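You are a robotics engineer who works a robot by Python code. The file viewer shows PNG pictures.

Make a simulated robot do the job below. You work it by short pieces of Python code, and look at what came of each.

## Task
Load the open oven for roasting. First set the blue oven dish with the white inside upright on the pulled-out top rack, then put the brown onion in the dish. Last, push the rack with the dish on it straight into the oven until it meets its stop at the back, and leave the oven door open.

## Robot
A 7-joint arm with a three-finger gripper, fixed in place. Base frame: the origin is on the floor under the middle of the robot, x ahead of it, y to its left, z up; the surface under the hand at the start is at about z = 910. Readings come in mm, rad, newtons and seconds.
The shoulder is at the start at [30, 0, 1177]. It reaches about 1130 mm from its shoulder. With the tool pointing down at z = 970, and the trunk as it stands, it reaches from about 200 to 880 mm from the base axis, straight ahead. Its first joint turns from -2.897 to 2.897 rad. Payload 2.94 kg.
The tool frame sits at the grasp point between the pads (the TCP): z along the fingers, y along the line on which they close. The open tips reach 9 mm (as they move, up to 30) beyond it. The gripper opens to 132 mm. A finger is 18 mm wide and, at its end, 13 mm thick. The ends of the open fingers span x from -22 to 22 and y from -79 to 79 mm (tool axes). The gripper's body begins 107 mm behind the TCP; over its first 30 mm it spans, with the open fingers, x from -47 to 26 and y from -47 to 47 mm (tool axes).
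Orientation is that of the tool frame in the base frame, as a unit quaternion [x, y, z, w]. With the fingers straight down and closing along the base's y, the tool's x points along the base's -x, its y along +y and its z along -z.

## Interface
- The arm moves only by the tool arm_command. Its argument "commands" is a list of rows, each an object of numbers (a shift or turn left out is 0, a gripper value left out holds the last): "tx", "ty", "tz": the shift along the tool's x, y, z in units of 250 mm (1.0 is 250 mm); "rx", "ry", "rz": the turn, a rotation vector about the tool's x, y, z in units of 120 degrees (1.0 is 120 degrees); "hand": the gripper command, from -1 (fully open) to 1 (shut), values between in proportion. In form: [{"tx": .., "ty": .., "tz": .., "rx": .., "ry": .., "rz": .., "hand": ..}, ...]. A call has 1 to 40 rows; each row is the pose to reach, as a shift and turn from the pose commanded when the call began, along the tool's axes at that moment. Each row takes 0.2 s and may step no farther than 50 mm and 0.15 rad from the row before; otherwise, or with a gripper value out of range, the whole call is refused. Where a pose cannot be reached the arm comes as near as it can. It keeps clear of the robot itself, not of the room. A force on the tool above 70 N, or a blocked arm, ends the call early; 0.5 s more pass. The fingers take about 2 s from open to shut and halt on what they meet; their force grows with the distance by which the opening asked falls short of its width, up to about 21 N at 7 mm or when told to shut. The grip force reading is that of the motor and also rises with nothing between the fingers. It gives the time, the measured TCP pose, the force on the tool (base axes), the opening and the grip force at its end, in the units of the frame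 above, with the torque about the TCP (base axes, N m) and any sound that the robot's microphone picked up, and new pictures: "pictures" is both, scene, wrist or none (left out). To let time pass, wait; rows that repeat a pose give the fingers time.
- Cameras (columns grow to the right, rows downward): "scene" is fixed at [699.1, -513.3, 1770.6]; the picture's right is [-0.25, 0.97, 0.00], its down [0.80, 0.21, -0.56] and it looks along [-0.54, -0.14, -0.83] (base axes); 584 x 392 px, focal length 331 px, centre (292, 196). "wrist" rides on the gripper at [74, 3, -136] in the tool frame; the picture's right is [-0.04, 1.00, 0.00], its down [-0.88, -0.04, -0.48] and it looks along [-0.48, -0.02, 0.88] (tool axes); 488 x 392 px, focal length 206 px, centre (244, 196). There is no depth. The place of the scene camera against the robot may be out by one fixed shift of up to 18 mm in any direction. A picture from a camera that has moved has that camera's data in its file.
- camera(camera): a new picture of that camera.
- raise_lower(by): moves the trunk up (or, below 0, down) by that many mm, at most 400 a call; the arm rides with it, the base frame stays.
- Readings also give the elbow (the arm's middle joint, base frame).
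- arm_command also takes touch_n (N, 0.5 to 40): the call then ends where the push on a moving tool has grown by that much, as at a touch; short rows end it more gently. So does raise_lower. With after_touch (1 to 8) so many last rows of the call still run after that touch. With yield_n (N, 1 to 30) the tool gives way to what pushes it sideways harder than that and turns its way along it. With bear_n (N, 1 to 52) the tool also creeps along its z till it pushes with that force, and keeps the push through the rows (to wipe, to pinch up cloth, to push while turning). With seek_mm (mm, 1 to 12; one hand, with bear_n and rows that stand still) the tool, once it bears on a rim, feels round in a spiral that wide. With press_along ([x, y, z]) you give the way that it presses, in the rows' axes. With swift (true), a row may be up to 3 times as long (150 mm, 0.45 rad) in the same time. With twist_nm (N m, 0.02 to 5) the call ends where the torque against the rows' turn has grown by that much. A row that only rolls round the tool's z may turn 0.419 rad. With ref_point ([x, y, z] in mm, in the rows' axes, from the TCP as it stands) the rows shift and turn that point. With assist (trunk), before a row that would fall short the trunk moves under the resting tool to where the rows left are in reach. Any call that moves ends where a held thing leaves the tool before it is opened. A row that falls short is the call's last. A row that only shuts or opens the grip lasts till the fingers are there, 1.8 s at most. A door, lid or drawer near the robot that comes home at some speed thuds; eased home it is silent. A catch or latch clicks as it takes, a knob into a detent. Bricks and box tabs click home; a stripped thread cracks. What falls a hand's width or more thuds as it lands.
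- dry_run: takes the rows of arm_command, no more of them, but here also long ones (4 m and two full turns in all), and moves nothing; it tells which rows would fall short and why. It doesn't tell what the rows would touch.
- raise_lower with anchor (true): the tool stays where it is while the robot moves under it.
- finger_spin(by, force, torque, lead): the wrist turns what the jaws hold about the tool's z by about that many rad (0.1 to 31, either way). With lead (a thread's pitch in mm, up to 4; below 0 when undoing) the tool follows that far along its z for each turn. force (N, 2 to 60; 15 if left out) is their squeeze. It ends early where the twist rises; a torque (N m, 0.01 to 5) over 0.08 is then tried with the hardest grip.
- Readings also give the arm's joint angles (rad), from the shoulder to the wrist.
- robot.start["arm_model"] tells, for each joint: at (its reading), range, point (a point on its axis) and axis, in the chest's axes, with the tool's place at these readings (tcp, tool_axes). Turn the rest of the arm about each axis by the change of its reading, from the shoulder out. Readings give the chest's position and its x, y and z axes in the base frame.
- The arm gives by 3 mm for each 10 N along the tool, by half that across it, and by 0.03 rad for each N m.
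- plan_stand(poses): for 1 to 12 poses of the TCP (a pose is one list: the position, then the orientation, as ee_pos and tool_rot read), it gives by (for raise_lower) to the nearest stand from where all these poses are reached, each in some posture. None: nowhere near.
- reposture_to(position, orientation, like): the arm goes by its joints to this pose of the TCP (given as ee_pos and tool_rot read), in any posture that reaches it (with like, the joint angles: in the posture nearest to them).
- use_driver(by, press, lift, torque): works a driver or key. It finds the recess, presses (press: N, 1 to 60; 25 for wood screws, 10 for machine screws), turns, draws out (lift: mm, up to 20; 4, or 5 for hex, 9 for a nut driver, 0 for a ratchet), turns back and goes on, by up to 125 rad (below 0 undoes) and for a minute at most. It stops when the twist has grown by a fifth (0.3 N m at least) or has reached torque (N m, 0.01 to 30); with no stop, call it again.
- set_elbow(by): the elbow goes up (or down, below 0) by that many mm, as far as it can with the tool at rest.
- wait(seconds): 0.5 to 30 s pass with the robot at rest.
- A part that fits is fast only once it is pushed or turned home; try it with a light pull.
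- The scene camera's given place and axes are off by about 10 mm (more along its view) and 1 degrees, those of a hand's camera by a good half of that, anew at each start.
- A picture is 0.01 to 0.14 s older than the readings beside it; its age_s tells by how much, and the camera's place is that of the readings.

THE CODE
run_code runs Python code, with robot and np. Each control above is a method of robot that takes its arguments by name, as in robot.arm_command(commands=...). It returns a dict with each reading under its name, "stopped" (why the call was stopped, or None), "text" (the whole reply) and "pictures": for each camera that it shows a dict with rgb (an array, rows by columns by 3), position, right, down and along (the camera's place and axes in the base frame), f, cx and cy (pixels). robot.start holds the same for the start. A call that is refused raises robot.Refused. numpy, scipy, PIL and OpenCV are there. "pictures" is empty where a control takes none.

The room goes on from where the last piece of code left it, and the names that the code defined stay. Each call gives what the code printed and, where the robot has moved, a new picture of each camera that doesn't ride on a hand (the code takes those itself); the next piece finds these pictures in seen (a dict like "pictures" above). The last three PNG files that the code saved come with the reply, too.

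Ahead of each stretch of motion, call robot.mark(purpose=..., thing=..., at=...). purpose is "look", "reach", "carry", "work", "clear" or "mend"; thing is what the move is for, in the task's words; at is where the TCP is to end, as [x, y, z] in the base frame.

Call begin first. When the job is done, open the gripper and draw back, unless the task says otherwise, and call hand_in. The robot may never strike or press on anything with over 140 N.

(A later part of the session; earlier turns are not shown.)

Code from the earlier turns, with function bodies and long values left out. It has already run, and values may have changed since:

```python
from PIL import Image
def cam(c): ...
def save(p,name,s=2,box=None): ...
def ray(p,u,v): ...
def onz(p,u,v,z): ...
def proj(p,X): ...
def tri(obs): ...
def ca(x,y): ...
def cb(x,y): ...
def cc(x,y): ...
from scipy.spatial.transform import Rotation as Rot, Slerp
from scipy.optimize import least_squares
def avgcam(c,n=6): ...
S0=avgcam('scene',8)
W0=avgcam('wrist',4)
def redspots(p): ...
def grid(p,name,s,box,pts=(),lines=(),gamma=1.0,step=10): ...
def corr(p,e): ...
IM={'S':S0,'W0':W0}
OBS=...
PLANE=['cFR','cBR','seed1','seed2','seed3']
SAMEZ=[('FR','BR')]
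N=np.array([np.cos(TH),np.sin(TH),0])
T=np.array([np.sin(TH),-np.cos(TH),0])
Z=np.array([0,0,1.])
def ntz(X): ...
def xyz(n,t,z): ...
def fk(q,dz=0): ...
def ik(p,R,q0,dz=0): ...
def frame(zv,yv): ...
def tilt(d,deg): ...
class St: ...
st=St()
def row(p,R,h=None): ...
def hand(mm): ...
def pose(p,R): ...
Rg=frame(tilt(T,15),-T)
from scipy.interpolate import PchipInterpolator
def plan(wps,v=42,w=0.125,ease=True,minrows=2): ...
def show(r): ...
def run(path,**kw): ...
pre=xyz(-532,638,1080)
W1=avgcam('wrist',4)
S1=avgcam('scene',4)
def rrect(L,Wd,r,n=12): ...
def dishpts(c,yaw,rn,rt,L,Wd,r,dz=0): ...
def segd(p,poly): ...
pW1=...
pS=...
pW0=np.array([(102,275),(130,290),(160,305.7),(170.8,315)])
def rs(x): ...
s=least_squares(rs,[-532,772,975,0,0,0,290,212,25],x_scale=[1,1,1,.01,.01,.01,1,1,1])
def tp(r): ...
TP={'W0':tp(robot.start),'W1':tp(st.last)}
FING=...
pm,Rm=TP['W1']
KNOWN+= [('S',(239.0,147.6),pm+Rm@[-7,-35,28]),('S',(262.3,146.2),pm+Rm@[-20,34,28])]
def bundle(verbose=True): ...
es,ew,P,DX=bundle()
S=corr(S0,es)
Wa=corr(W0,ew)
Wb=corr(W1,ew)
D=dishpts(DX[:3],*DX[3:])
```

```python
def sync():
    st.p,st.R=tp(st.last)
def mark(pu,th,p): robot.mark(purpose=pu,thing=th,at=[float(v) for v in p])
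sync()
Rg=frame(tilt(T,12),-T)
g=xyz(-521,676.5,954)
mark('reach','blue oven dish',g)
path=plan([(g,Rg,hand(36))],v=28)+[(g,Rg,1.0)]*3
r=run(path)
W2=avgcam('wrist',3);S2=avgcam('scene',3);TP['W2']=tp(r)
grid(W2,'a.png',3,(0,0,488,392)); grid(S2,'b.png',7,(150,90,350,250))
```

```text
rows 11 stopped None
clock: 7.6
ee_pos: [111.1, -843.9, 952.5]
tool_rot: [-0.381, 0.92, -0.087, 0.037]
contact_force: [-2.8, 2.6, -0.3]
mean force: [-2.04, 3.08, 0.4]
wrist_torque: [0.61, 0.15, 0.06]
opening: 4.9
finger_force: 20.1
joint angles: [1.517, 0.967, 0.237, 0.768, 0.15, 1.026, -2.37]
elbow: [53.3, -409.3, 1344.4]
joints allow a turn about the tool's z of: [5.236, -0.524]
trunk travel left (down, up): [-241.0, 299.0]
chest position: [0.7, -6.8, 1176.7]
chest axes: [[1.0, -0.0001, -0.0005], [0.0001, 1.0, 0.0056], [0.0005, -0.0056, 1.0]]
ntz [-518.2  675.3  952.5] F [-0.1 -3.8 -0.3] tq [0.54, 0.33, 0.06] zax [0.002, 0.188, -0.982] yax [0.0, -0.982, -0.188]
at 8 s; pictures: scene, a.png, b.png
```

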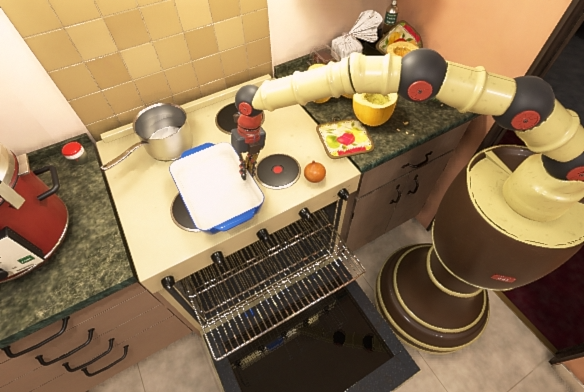

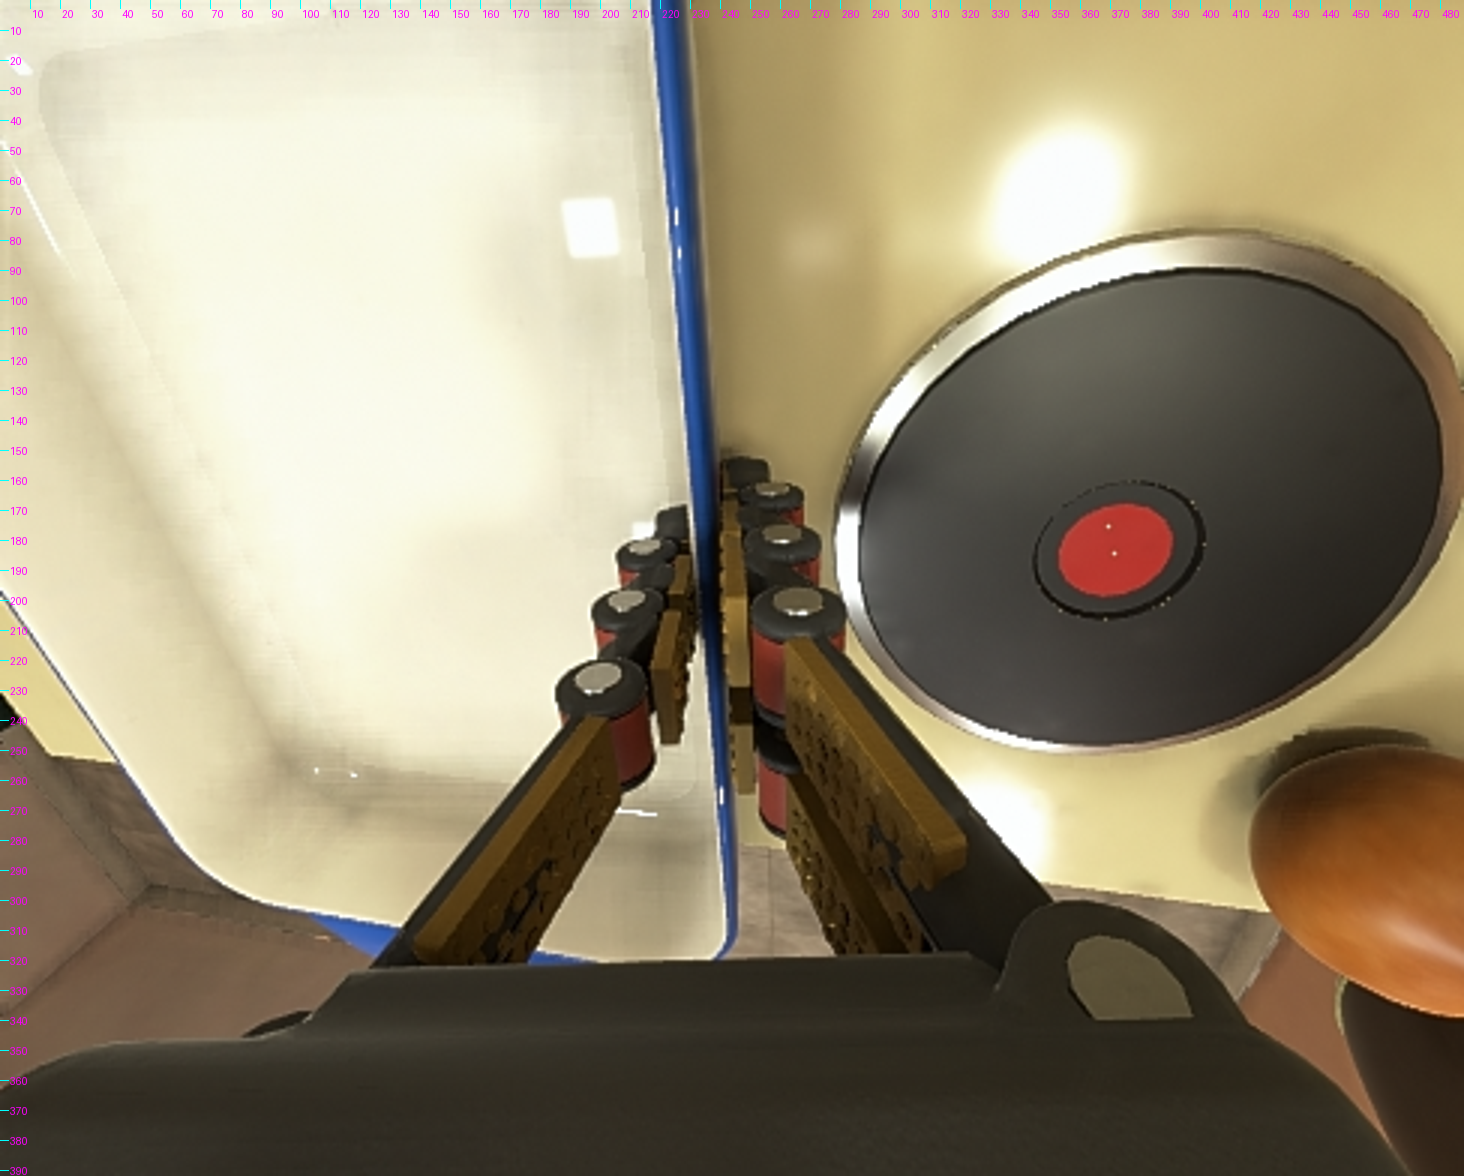

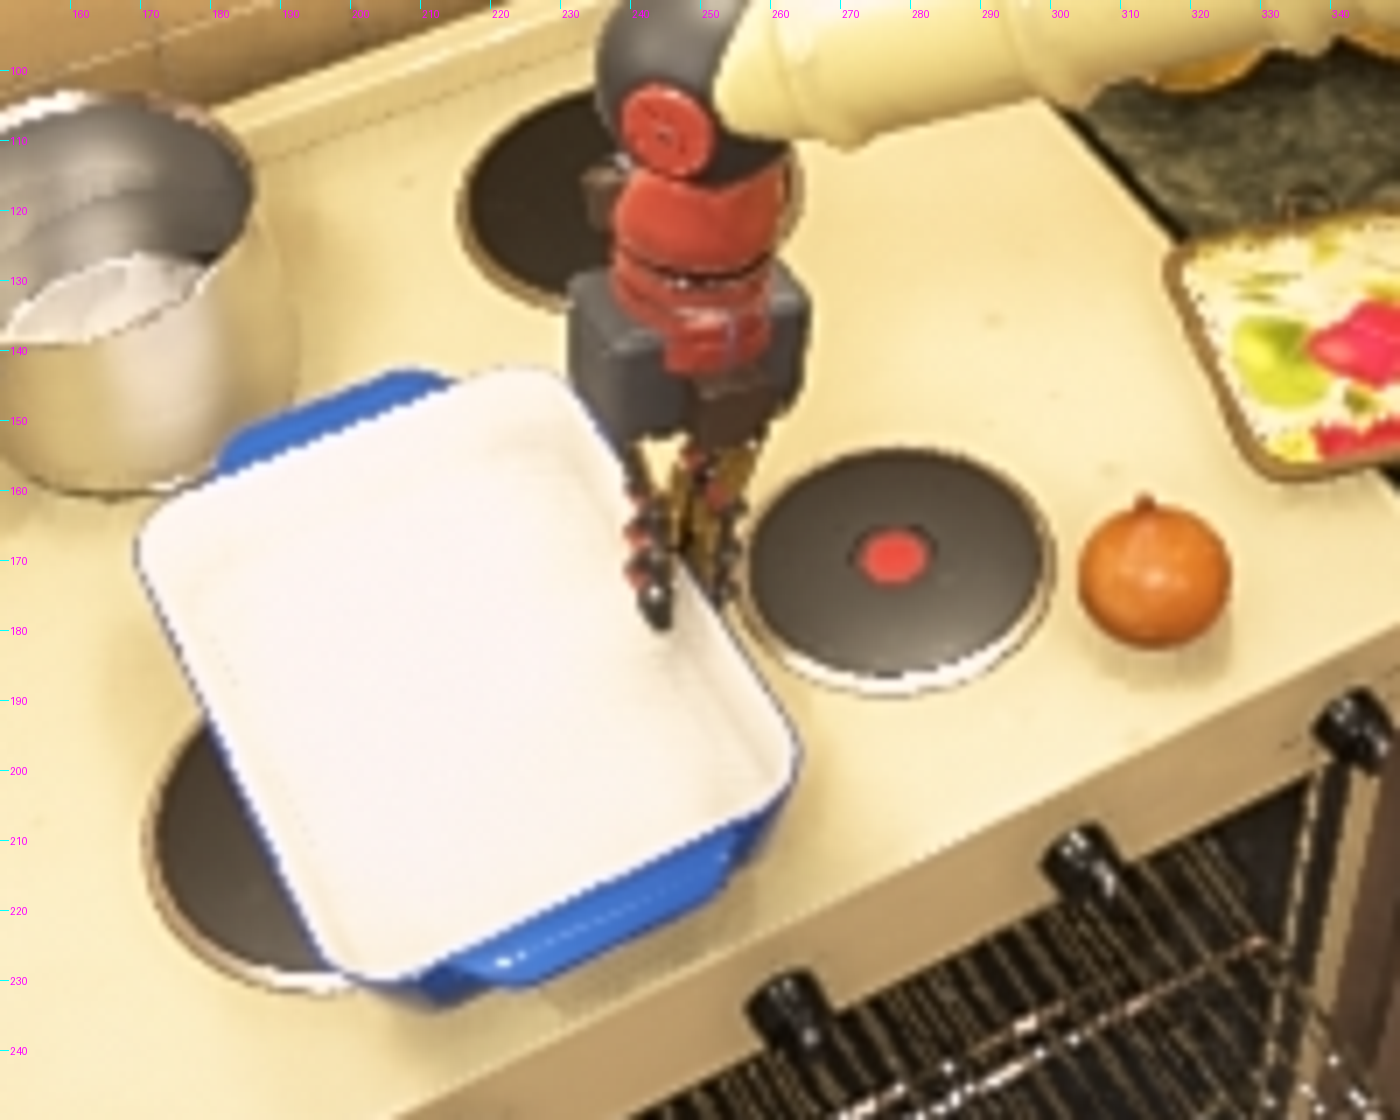

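```python
mark('carry','blue oven dish',xyz(-205,708,597))
r=run(plan([(st.p+xyz(6,0,50),Rg,1.0)],v=14))
W3=avgcam('wrist',3);S3=avgcam('scene',3);TP['W3']=tp(r)
grid(W3,'a.png',3,(0,0,488,392)); grid(S3,'b.png',7,(130,80,330,250))
```

```text
rows 6 stopped None
clock: 9.4
ee_pos: [116.3, -843.0, 1004.2]
tool_rot: [-0.379, 0.921, -0.086, 0.038]
contact_force: [0.3, 0.6, -10.9]
wrist_torque: [0.38, 0.7, -0.06]
opening: 15.2
finger_force: 20.0
joint angles: [1.511, 0.915, 0.215, 0.778, 0.145, 1.093, -2.351]
elbow: [52.7, -395.2, 1371.6]
joints allow a turn about the tool's z of: [5.236, -0.524]
trunk travel left (down, up): [-241.0, 299.0]
chest position: [0.9, -8.2, 1176.4]
chest axes: [[1.0, 0.0, -0.0012], [0.0001, 1.0, 0.0075], [0.0012, -0.0075, 1.0]]
ntz [-513.9  678.3 1004.2] F [  0.6  -0.2 -10.9] tq [0.76, -0.23, -0.06] zax [0.004, 0.187, -0.982] yax [0.005, -0.982, -0.187]
at 9 s; pictures: scene, a.png, b.png
```

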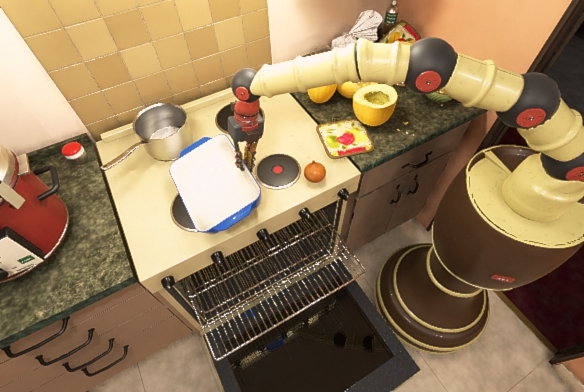

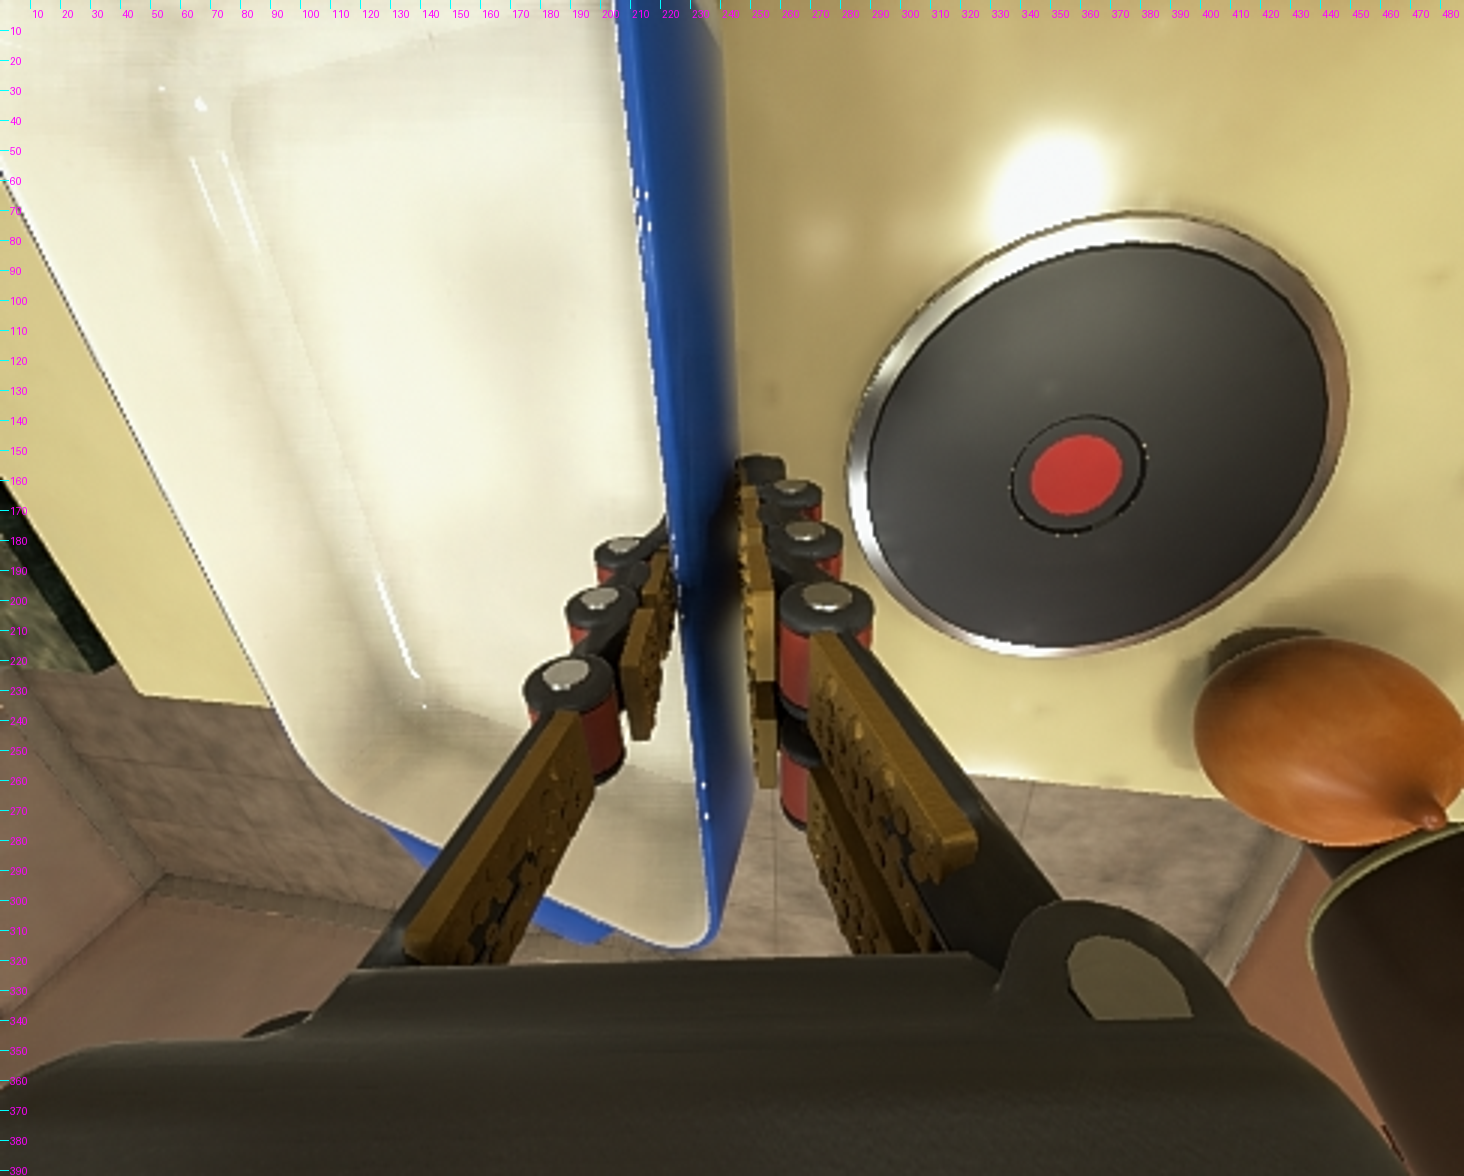

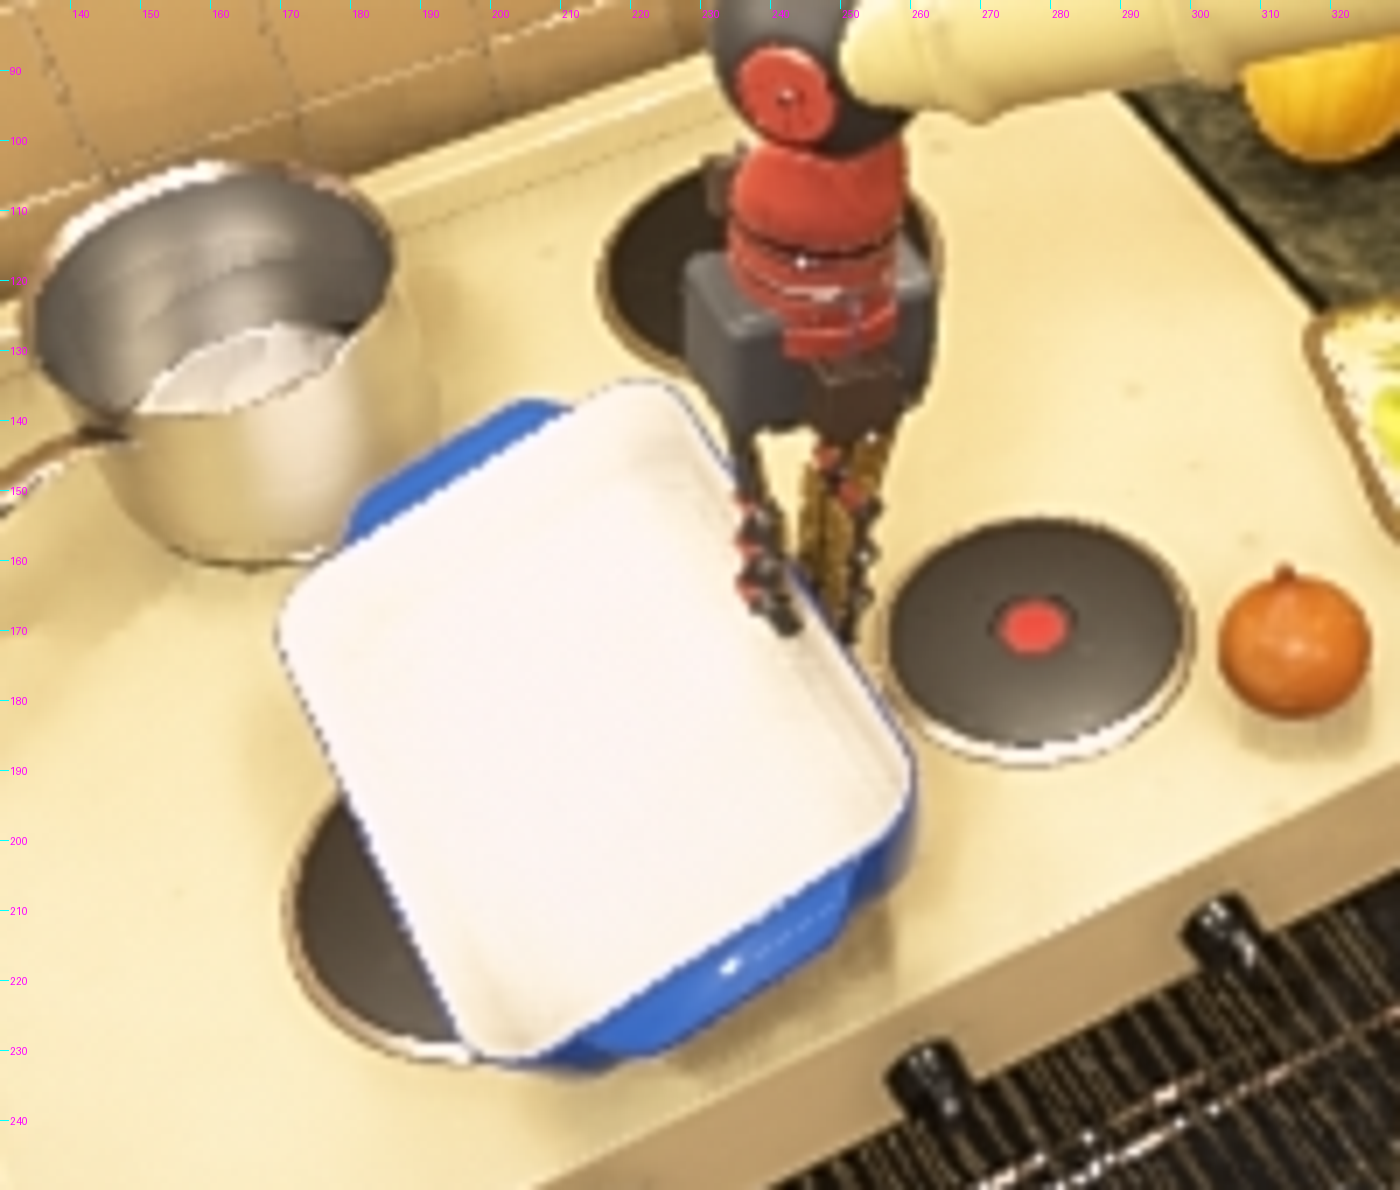

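```python
def projm(c,D):
    d=np.atleast_2d(D)-c['position'];return np.c_[c['cx']+c['f']*(d@c['right'])/(d@c['along']),c['cy']+c['f']*(d@c['down'])/(d@c['along'])]
RIM=rrect(*DX[6:9])
# dish frame: x along length, y toward the gripped wall, z up; origin rim centre
Rd0=np.array([N,-T,Z]).T
def fitdish(obs,c0,R0):
    def rs(x):
        D=(Rot.from_rotvec(x[3:]).as_matrix()@R0@RIM.T).T+c0+x[:3];r=[]
        for C,pp in obs:
            poly=projm(C,D); r+=[segd(p,poly) for p in pp]
        return r
    s=least_squares(rs,np.zeros(6),x_scale=[1,1,1,.01,.01,.01],loss='soft_l1')
    R=Rot.from_rotvec(s.x[3:]).as_matrix()@R0;c=c0+s.x[:3]
    print('centre',ntz(c),'x',np.round(ntz(R[:,0]),3).tolist(),'y',np.round(ntz(R[:,1]),3).tolist(),'tilt',np.degrees(np.arccos(R[2,2])).round(1),'res',np.round(s.fun,1))
    return c,R
pW2=np.array([(654,10),(670,200),(690,450),(718,850),(722,930),(700,959),(400,928),(260,902),(180,848),(100,735),(5,598)])/3
pS2=np.array([(245,463),(350,420),(450,383),(525,367),(590,405),(750,665),(797,750),(755,806),(660,853),(560,901),(460,950),(380,977),(325,935),(265,815),(210,710),(160,607),(139,545),(175,497)])/7+[150,90]
c2,R2=fitdish([(corr(W2,ew),pW2),(S,pS2)],xyz(*DX[:3]),Rd0)
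pW3=np.array([(617,10),(636,200),(660,450),(695,800),(707,920),(680,946),(600,921),(400,830),(335,797),(280,725),(200,565),(100,365),(5,182)])/3
pS3=np.array([(370,531),(450,483),(560,417),(635,380),(690,412),(870,685),(911,770),(880,838),(800,893),(700,957),(600,1020),(510,1056),(455,1020),(400,905),(345,790),(300,695),(280,635),(310,572)])/7+[130,80]
c3,R3=fitdish([(corr(W3,ew),pW3),(S,pS3)],xyz(-516,787,998),Rot.from_rotvec(N*0.25).as_matrix()@Rd0)
def rel(c,R,k):
    p,Rt=TP[k]; a=c+R@[0,DX[7]/2,0]
    print('rim mid in tool',Rt.T@(a-p),'axes in tool',np.round(Rt.T@R,3).T.tolist(),'far bottom',ntz(c+R@[-110,-90,-62]),ntz(c+R@[110,-90,-62]))
rel(c2,R2,'W2');rel(c3,R3,'W3')
r=robot.wait(seconds=1.0);show(r)
```

```text
centre [-522.2  778.7  971.4] x [1.0, 0.013, -0.0] y [0.013, -1.0, -0.001] tilt 0.1 res [0.3 0.2 0.6 0.2 0.7 1.  1.  1.2 0.  0.3 0.7 0.9 1.1 0.7 0.  0.4 0.2 0.2
 0.2 0.1 0.2 0.5 0.6 1.2 0.6 0.3 0.7 0.6 0.4]
centre [-516.4  784.8  993.6] x [1.0, 0.013, 0.003] y [0.012, -0.97, 0.244] tilt 14.1 res [0.1 0.1 0.2 0.1 0.2 0.1 0.1 0.3 0.7 0.3 0.2 0.8 0.2 1.1 0.9 0.6 0.6 0.2
 0.4 0.1 0.4 0.7 0.7 0.6 0.2 0.  0.3 0.7 0.9 0.5 0.9]
rim mid in tool [  2.6  -0.2 -19.1] axes in tool [[-1.0, -0.013, 0.005], [-0.013, 0.982, -0.187], [-0.002, -0.187, -0.982]] far bottom [-633.4  867.3  909.5] [-413.4  870.2  909.4]
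rim mid in tool [  1.2  -5.7 -14.7] axes in tool [[-1.0, -0.008, 0.003], [-0.009, 0.907, -0.421], [0.001, -0.421, -0.907]] far bottom [-627.   855.5  911.2] [-407.   858.4  911.9]
clock: 10.4
ee_pos: [116.4, -843.2, 1004.2]
tool_rot: [-0.378, 0.921, -0.086, 0.038]
contact_force: [-1.2, 0.7, -11.6]
mean force: [-0.48, 1.11, -12.03]
wrist_torque: [0.7, 0.37, -0.1]
opening: 14.4
finger_force: 20.3
joint angles: [1.511, 0.916, 0.215, 0.777, 0.147, 1.094, -2.351]
elbow: [55.9, -396.9, 1372.5]
trunk travel left (down, up): [-241.0, 299.0]
chest position: [0.8, -8.2, 1176.4]
chest axes: [[1.0, 0.0, -0.0011], [0.0, 1.0, 0.0075], [0.0011, -0.0075, 1.0]]
ntz [-513.9  678.5 1004.2] F [ -0.4  -1.3 -11.6] tq [0.76, 0.23, -0.1] zax [0.004, 0.187, -0.982] yax [0.007, -0.982, -0.187]
at 10 s; pictures: scene
```

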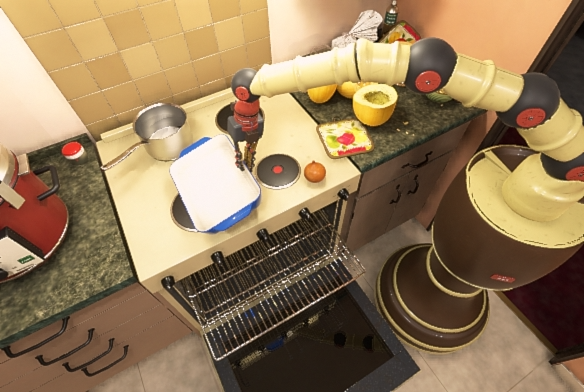

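```python
W4=cam('wrist');TP['W4']=tp(st.last)
def edgex(p,v,x0,x1,ch=0):
    a=np.asarray(p['rgb'],float)[v-1:v+2,x0:x1].mean(0); s=a[:,ch]
    g=np.abs(np.diff(s));i=int(np.argmax(g));w=g[max(0,i-1):i+2];return x0+1+float((np.arange(max(0,i-1),i+2)[:len(w)]*w).sum()/w.sum())
for p in (W3,W4):
    print([round(edgex(p,v,*x),2) for v,x in [(10,(200,215)),(100,(208,222)),(150,(214,226)),(290,(229,238))]],[round(edgex(p,v,*x,ch=2),2) for v,x in [(100,(15,32)),(160,(45,60)),(220,(75,90))]])
im=Image.new('RGB',(1400,1000))
for i,p in enumerate((W3,W4)):
    im.paste(Image.fromarray(np.asarray(p['rgb']).astype(np.uint8)).crop((165,130,305,330)).resize((700,1000),Image.BICUBIC),(700*i,0))
im.save('a.png')
r=robot.camera(camera='scene');print(r['text']);S4=r['pictures']['scene']
grid(S4,'b.png',14,(215,125,285,195))
```

```text
[205.92, 215.04, 220.15, 235.11] [22.77, 53.01, 83.94]
[205.98, 216.03, 221.09, 235.62] [22.69, 53.02, 83.93]
taken
at 10 s; pictures: a.png, b.png
```

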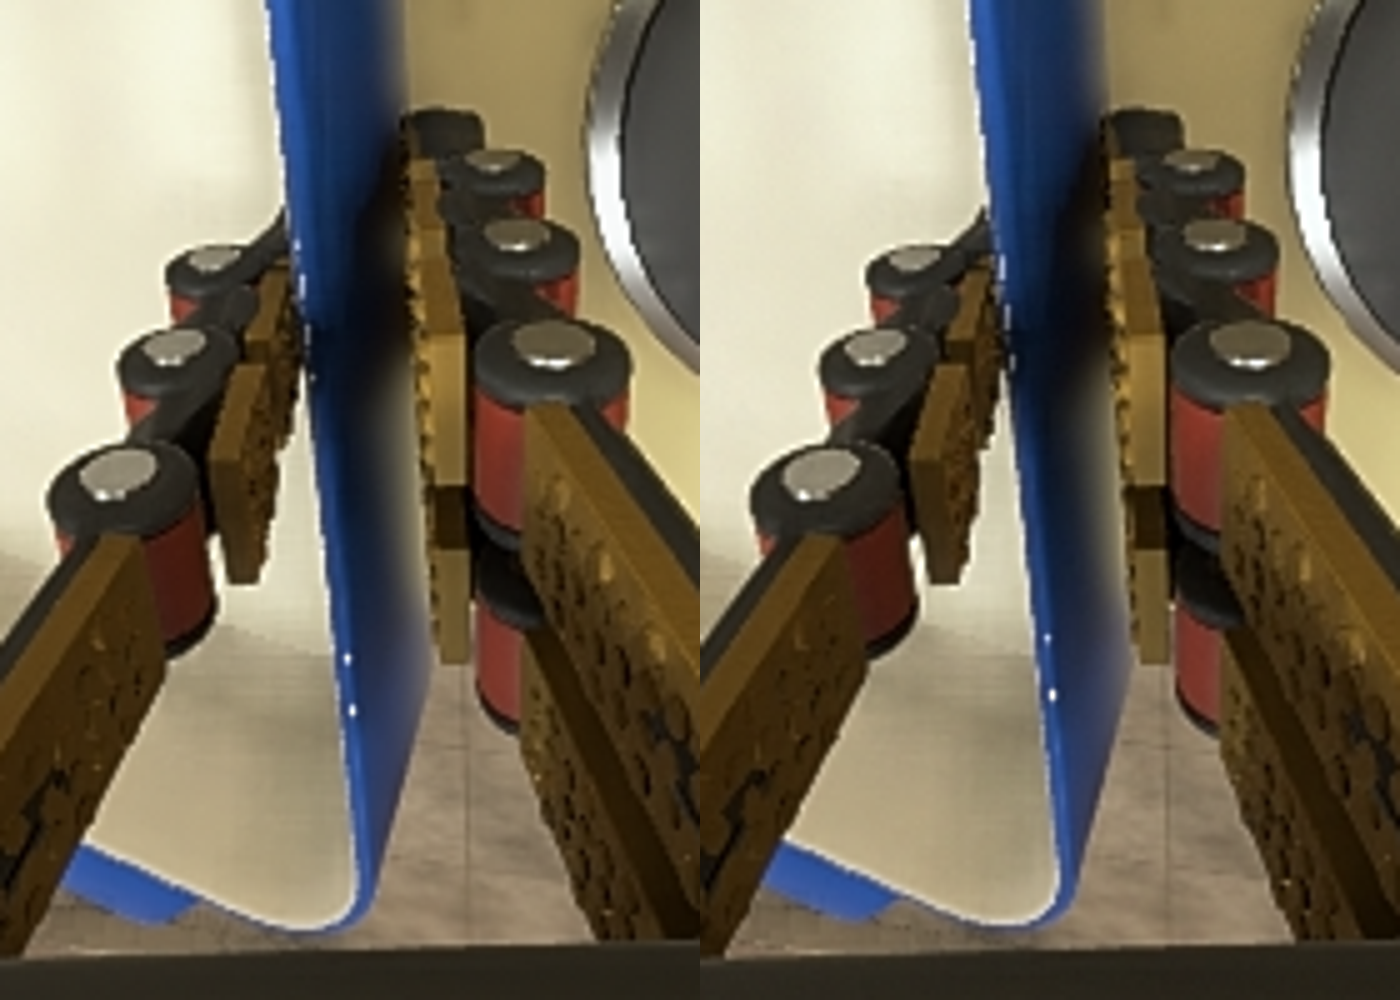

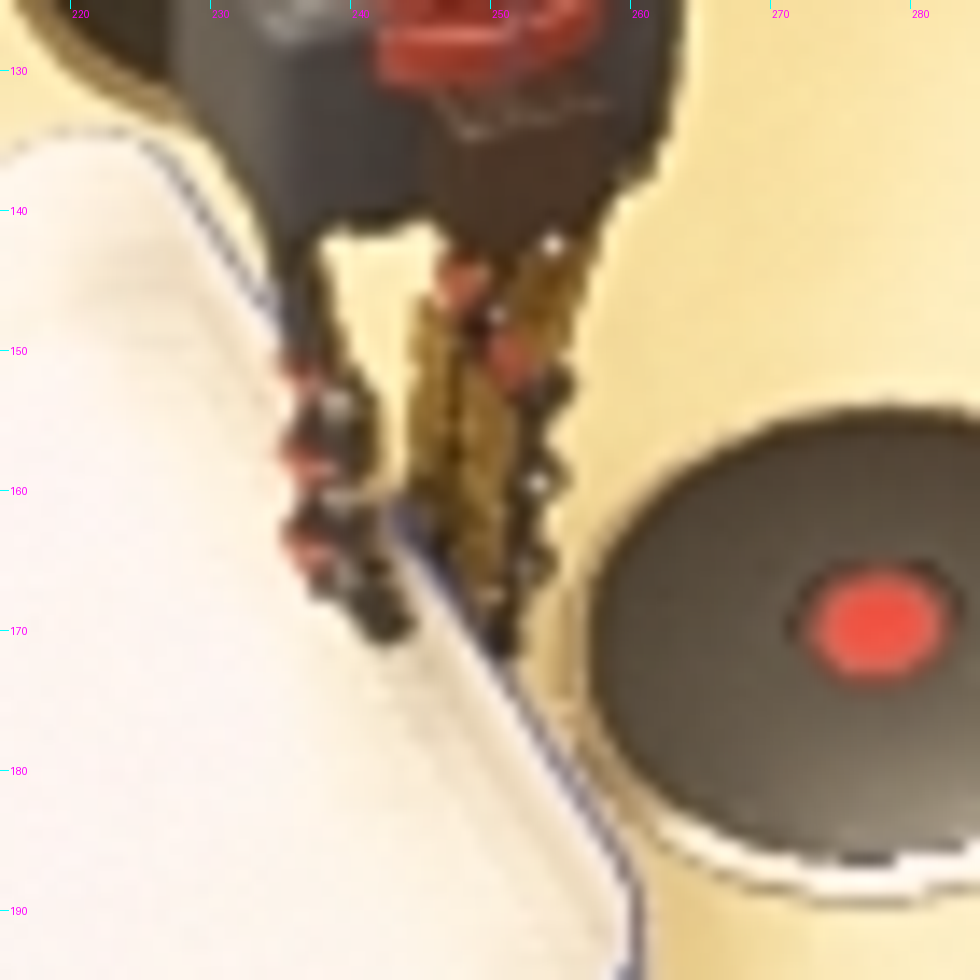

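```python
FC=np.array([0,-83,-46.]);FRAD=16
def dishpose(n,t,zs,phi,psi):
    R=Rot.from_rotvec(Z*np.radians(psi)).as_matrix()@Rot.from_rotvec(N*np.radians(phi)).as_matrix()@Rd0
    return xyz(n,t,zs+FRAD)-R@FC,R
def dishpar(c,R):
    e=ntz(c+R@FC);x=ntz(R[:,0]);return np.r_[e[:2],e[2]-FRAD,np.degrees(np.arctan2(R[2,1],R[2,2])),np.degrees(np.arctan2(-x[1],x[0])),np.degrees(np.arcsin(R[2,0]))]
print(dishpar(c3,R3))
class G: pass
def setgrip(c,R):
    G.p=R.T@(st.p-c);G.R=R.T@st.R
setgrip(c3,R3)
def toolfor(n,t,zs,phi,psi,dth=0):
    c,R=dishpose(n,t,zs,phi,psi)
    return c+R@G.p,R@Rot.from_rotvec([-np.radians(dth),0,0]).as_matrix()@G.R
def dplan(keys,v=18,w=0.07):
    keys=np.array(keys,float);Ts=[toolfor(*k) for k in keys]
    seg=[max(np.linalg.norm(Ts[i+1][0]-Ts[i][0])/v,Rot.from_matrix(Ts[i+1][1]@Ts[i][1].T).magnitude()/w,1e-3) for i in range(len(keys)-1)]
    u=np.r_[0,np.cumsum(seg)];f=PchipInterpolator(u,keys);uu=np.linspace(0,u[-1],300);TT=[toolfor(*k) for k in f(uu)]
    ds=[max(np.linalg.norm(TT[i+1][0]-TT[i][0])/v,Rot.from_matrix(TT[i+1][1]@TT[i][1].T).magnitude()/w,1e-9) for i in range(len(uu)-1)]
    s=np.r_[0,np.cumsum(ds)];n=2
    while True:
        k=np.arange(n); sp=np.minimum(1,np.minimum(k+0.7,n-k-0.3)/3.2)
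        if sp.sum()>=s[-1]: break
        n+=1
    K=f(np.interp(np.cumsum(sp)/sp.sum()*s[-1],s,uu))
    return [(*toolfor(*k),1.0) for k in K],K
def check(path,K,every=2,dz=0):
    q=np.array(st.last['joint angles'])
    for i,((p,R,h),k) in enumerate(zip(path,K)):
        q,e=ik(p,R,q,dz)
        if i%every==0 or i==len(path)-1:
            pts,_=fk(q,dz);c,Rd=dishpose(*k[:5])
            ed=np.array([ntz(c+Rd@(FC+[x,0,0]))[:2] for x in(-135,135)])
            print(i,k,'tcp',ntz(p),'wr',ntz(pts[5]),'r',round(np.linalg.norm(pts[5]-pts[1])),'e',round(e,1),np.round(q,2).tolist(),'plate gap',round(segd(np.array([-510,568]),ed)-76))
k0=np.r_[dishpar(c3,R3)[:5],0]
keys=[k0,(-490,805,909,28,-10,0),(-425,765,904.5,40,-35,0),(-395,755,904.5,43,-70,0),(-388,745,904.5,48,-105,0),(-385,735,906,65,-135,-3)]
path,K=dplan(keys);print(len(path));check(path,K)
print(robot.dry_run(commands=[row(*a) for a in path[1::2]])['text'])
```

```text
[-517.1  854.1  912.8   14.1   -0.7    0.2]
41
0 [-515.9  851.2  912.6   14.9   -1.1    0. ] tcp [-512.6  674.7 1006.3] wr [-511.4  622.7 1269.2] r 808 e 0.0 [1.51, 0.93, 0.21, 0.77, 0.14, 1.09, -2.35] plate gap 207
2 [-508.4  833.8  911.3   19.8   -3.6    0. ] tcp [-497.9  664.9 1019.7] wr [-495.9  635.4 1286.1] r 810 e 0.0 [1.49, 0.92, 0.2, 0.77, 0.07, 1.17, -2.25] plate gap 189
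4 [-495.1  811.1  909.5   26.2   -8.2    0. ] tcp [-472.6  654.9 1036.4] wr [-472.5  655.5 1304.4] r 813 e 0.0 [1.45, 0.92, 0.17, 0.76, -0.0, 1.29, -2.1] plate gap 162
6 [-477.2  793.8  907.8   31.3  -14.3    0. ] tcp [-440.8  651.  1048.1] wr [-446.6  674.5 1315.1] r 815 e 0.0 [1.41, 0.92, 0.16, 0.76, -0.03, 1.39, -1.95] plate gap 135
8 [-456.5  780.4  906.2   35.3  -21.2    0. ] tcp [-406.6  651.4 1056.5] wr [-421.9  691.5 1321.1] r 816 e 0.0 [1.37, 0.92, 0.15, 0.76, -0.03, 1.47, -1.79] plate gap 103
10 [-437.2  770.3  904.9   38.4  -28.5    0. ] tcp [-374.7  655.2 1062.5] wr [-401.7  705.4 1324.4] r 817 e 0.0 [1.34, 0.92, 0.14, 0.76, -0.01, 1.54, -1.64] plate gap 69
12 [-423.4  764.4  904.5   40.2  -36.2    0. ] tcp [-348.6  662.4 1066.1] wr [-387.   715.  1326.1] r 818 e 0.0 [1.32, 0.93, 0.13, 0.76, 0.02, 1.57, -1.49] plate gap 43
14 [-413.8  761.3  904.5   41.1  -44.1    0. ] tcp [-327.4  672.2 1068.1] wr [-375.4  721.9 1327. ] r 818 e 0.0 [1.3, 0.93, 0.13, 0.76, 0.06, 1.58, -1.34] plate gap 23
16 [-406.   759.2  904.5   41.7  -52.1    0. ] tcp [-309.2  683.8 1069.3] wr [-365.8  728.  1327.5] r 819 e 0.0 [1.29, 0.93, 0.12, 0.76, 0.11, 1.58, -1.19] plate gap 11
18 [-399.9  757.4  904.5   42.2  -60.     0. ] tcp [-294.8  696.8 1070.4] wr [-358.9  733.9 1328. ] r 821 e 0.0 [1.28, 0.94, 0.12, 0.74, 0.15, 1.58, -1.04] plate gap 8
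20 [-395.7  755.6  904.5   42.8  -67.9    0. ] tcp [-284.8  710.6 1071.7] wr [-356.   739.6 1328.4] r 825 e 0.0 [1.27, 0.96, 0.11, 0.72, 0.19, 1.58, -0.9] plate gap 13
22 [-393.3  753.3  904.5   43.6  -75.9    0. ] tcp [-279.3  724.6 1073.4] wr [-357.5  744.5 1329. ] r 830 e 0.0 [1.27, 0.99, 0.09, 0.69, 0.23, 1.58, -0.76] plate gap 24
24 [-391.4  751.1  904.5   44.5  -83.8    0. ] tcp [-277.   738.6 1075.2] wr [-361.   747.9 1329.5] r 835 e 0.0 [1.27, 1.01, 0.07, 0.66, 0.26, 1.57, -0.63] plate gap 39
26 [-389.9  748.9  904.5   45.5  -91.6    0. ] tcp [-277.6  752.2 1077.2] wr [-366.7  749.7 1330. ] r 839 e 0.0 [1.27, 1.04, 0.06, 0.64, 0.3, 1.56, -0.5] plate gap 56
28 [-388.7  746.7  904.5   46.8  -99.5    0. ] tcp [-281.5  764.6 1079.8] wr [-374.9  749.1 1330.4] r 842 e 0.0 [1.28, 1.06, 0.04, 0.61, 0.34, 1.55, -0.37] plate gap 75
30 [-387.7  744.3  904.5   48.6 -107.2   -0. ] tcp [-288.6  775.1 1083.1] wr [-386.6  744.8 1330.7] r 844 e 0.0 [1.3, 1.07, 0.04, 0.6, 0.38, 1.52, -0.26] plate gap 93
32 [-386.8  742.   904.7   51.4 -114.6   -0.4] tcp [-299.6  781.8 1088.1] wr [-405.1  733.8 1329.7] r 844 e 0.0 [1.32, 1.07, 0.04, 0.6, 0.45, 1.49, -0.17] plate gap 108
34 [-386.   739.8  905.    55.  -121.3   -1. ] tcp [-313.3  784.  1094.1] wr [-427.3  714.8 1326.5] r 839 e 0.0 [1.36, 1.04, 0.06, 0.64, 0.53, 1.44, -0.12] plate gap 119
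36 [-385.4  737.7  905.4   59.1 -127.5   -1.8] tcp [-328.   781.8 1100.1] wr [-449.4  688.7 1320.2] r 829 e 0.0 [1.4, 0.99, 0.09, 0.7, 0.62, 1.37, -0.1] plate gap 126
38 [-385.1  735.8  905.8   63.2 -132.9   -2.7] tcp [-341.6  776.1 1105.3] wr [-467.4  659.5 1311.3] r 814 e 0.0 [1.44, 0.93, 0.14, 0.78, 0.72, 1.3, -0.12] plate gap 130
40 [-385.  735.  906.   65. -135.   -3.] tcp [-347.1  772.9 1107.2] wr [-473.7  646.5 1306.8] r 807 e 0.0 [1.45, 0.9, 0.16, 0.81, 0.77, 1.27, -0.14] plate gap 130
every row is in reach
at 10 s; pictures: scene
```

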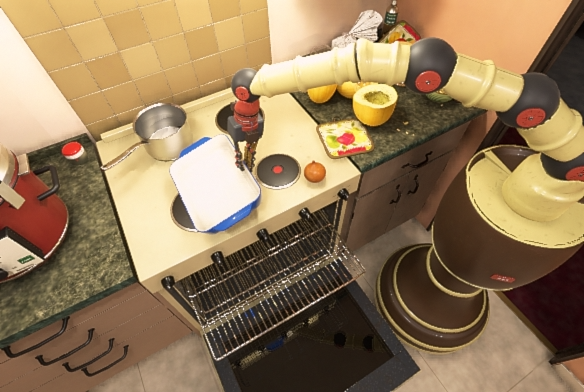

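```python
FC=np.array([0,-90,-55.]);FRAD=7
k0=np.r_[dishpar(c3,R3)[:5],0];print(k0)
keys=[k0,(-495,805,909.5,28,-9,0),(-442,768,908,40,-26,0)]
path,K=dplan(keys,v=16,w=0.065)
r=run(path+[path[-1]]*2)
W5=cam('wrist');S5=cam('scene');TP['W5']=tp(r)
cp,Rp_=dishpose(*K[-1][:5]);D=(Rp_@RIM.T).T+cp
grid(W5,'a.png',3,(0,0,488,392),lines=[projm(corr(W5,ew),D)]); grid(S5,'b.png',7,(150,90,350,260),lines=[projm(S,D)])
```

```text
[-517.1  858.7  911.3   14.1   -0.7    0. ]
rows 15 stopped None
clock: 13.6
ee_pos: [191.4, -735.8, 1073.5]
tool_rot: [-0.172, 0.977, 0.123, -0.018]
contact_force: [0.4, 1.9, -11.4]
mean force: [-0.14, 0.75, -12.49]
wrist_torque: [0.64, 0.29, -0.02]
opening: 14.4
finger_force: 19.8
joint angles: [1.349, 0.949, 0.105, 0.721, -0.019, 1.607, -1.696]
elbow: [118.2, -385.7, 1382.1]
joints allow a turn about the tool's z of: [4.538, -1.222]
trunk travel left (down, up): [-241.0, 299.0]
chest position: [2.6, -8.6, 1175.9]
chest axes: [[1.0, 0.0002, -0.0024], [-0.0001, 1.0, 0.0068], [0.0024, -0.0068, 1.0]]
ntz [-384.9  655.6 1073.5] F [  1.6  -1.1 -11.4] tq [0.66, 0.25, -0.02] zax [0.111, -0.22, -0.969] yax [0.409, -0.878, 0.247]
at 14 s; pictures: scene, a.png, b.png
```

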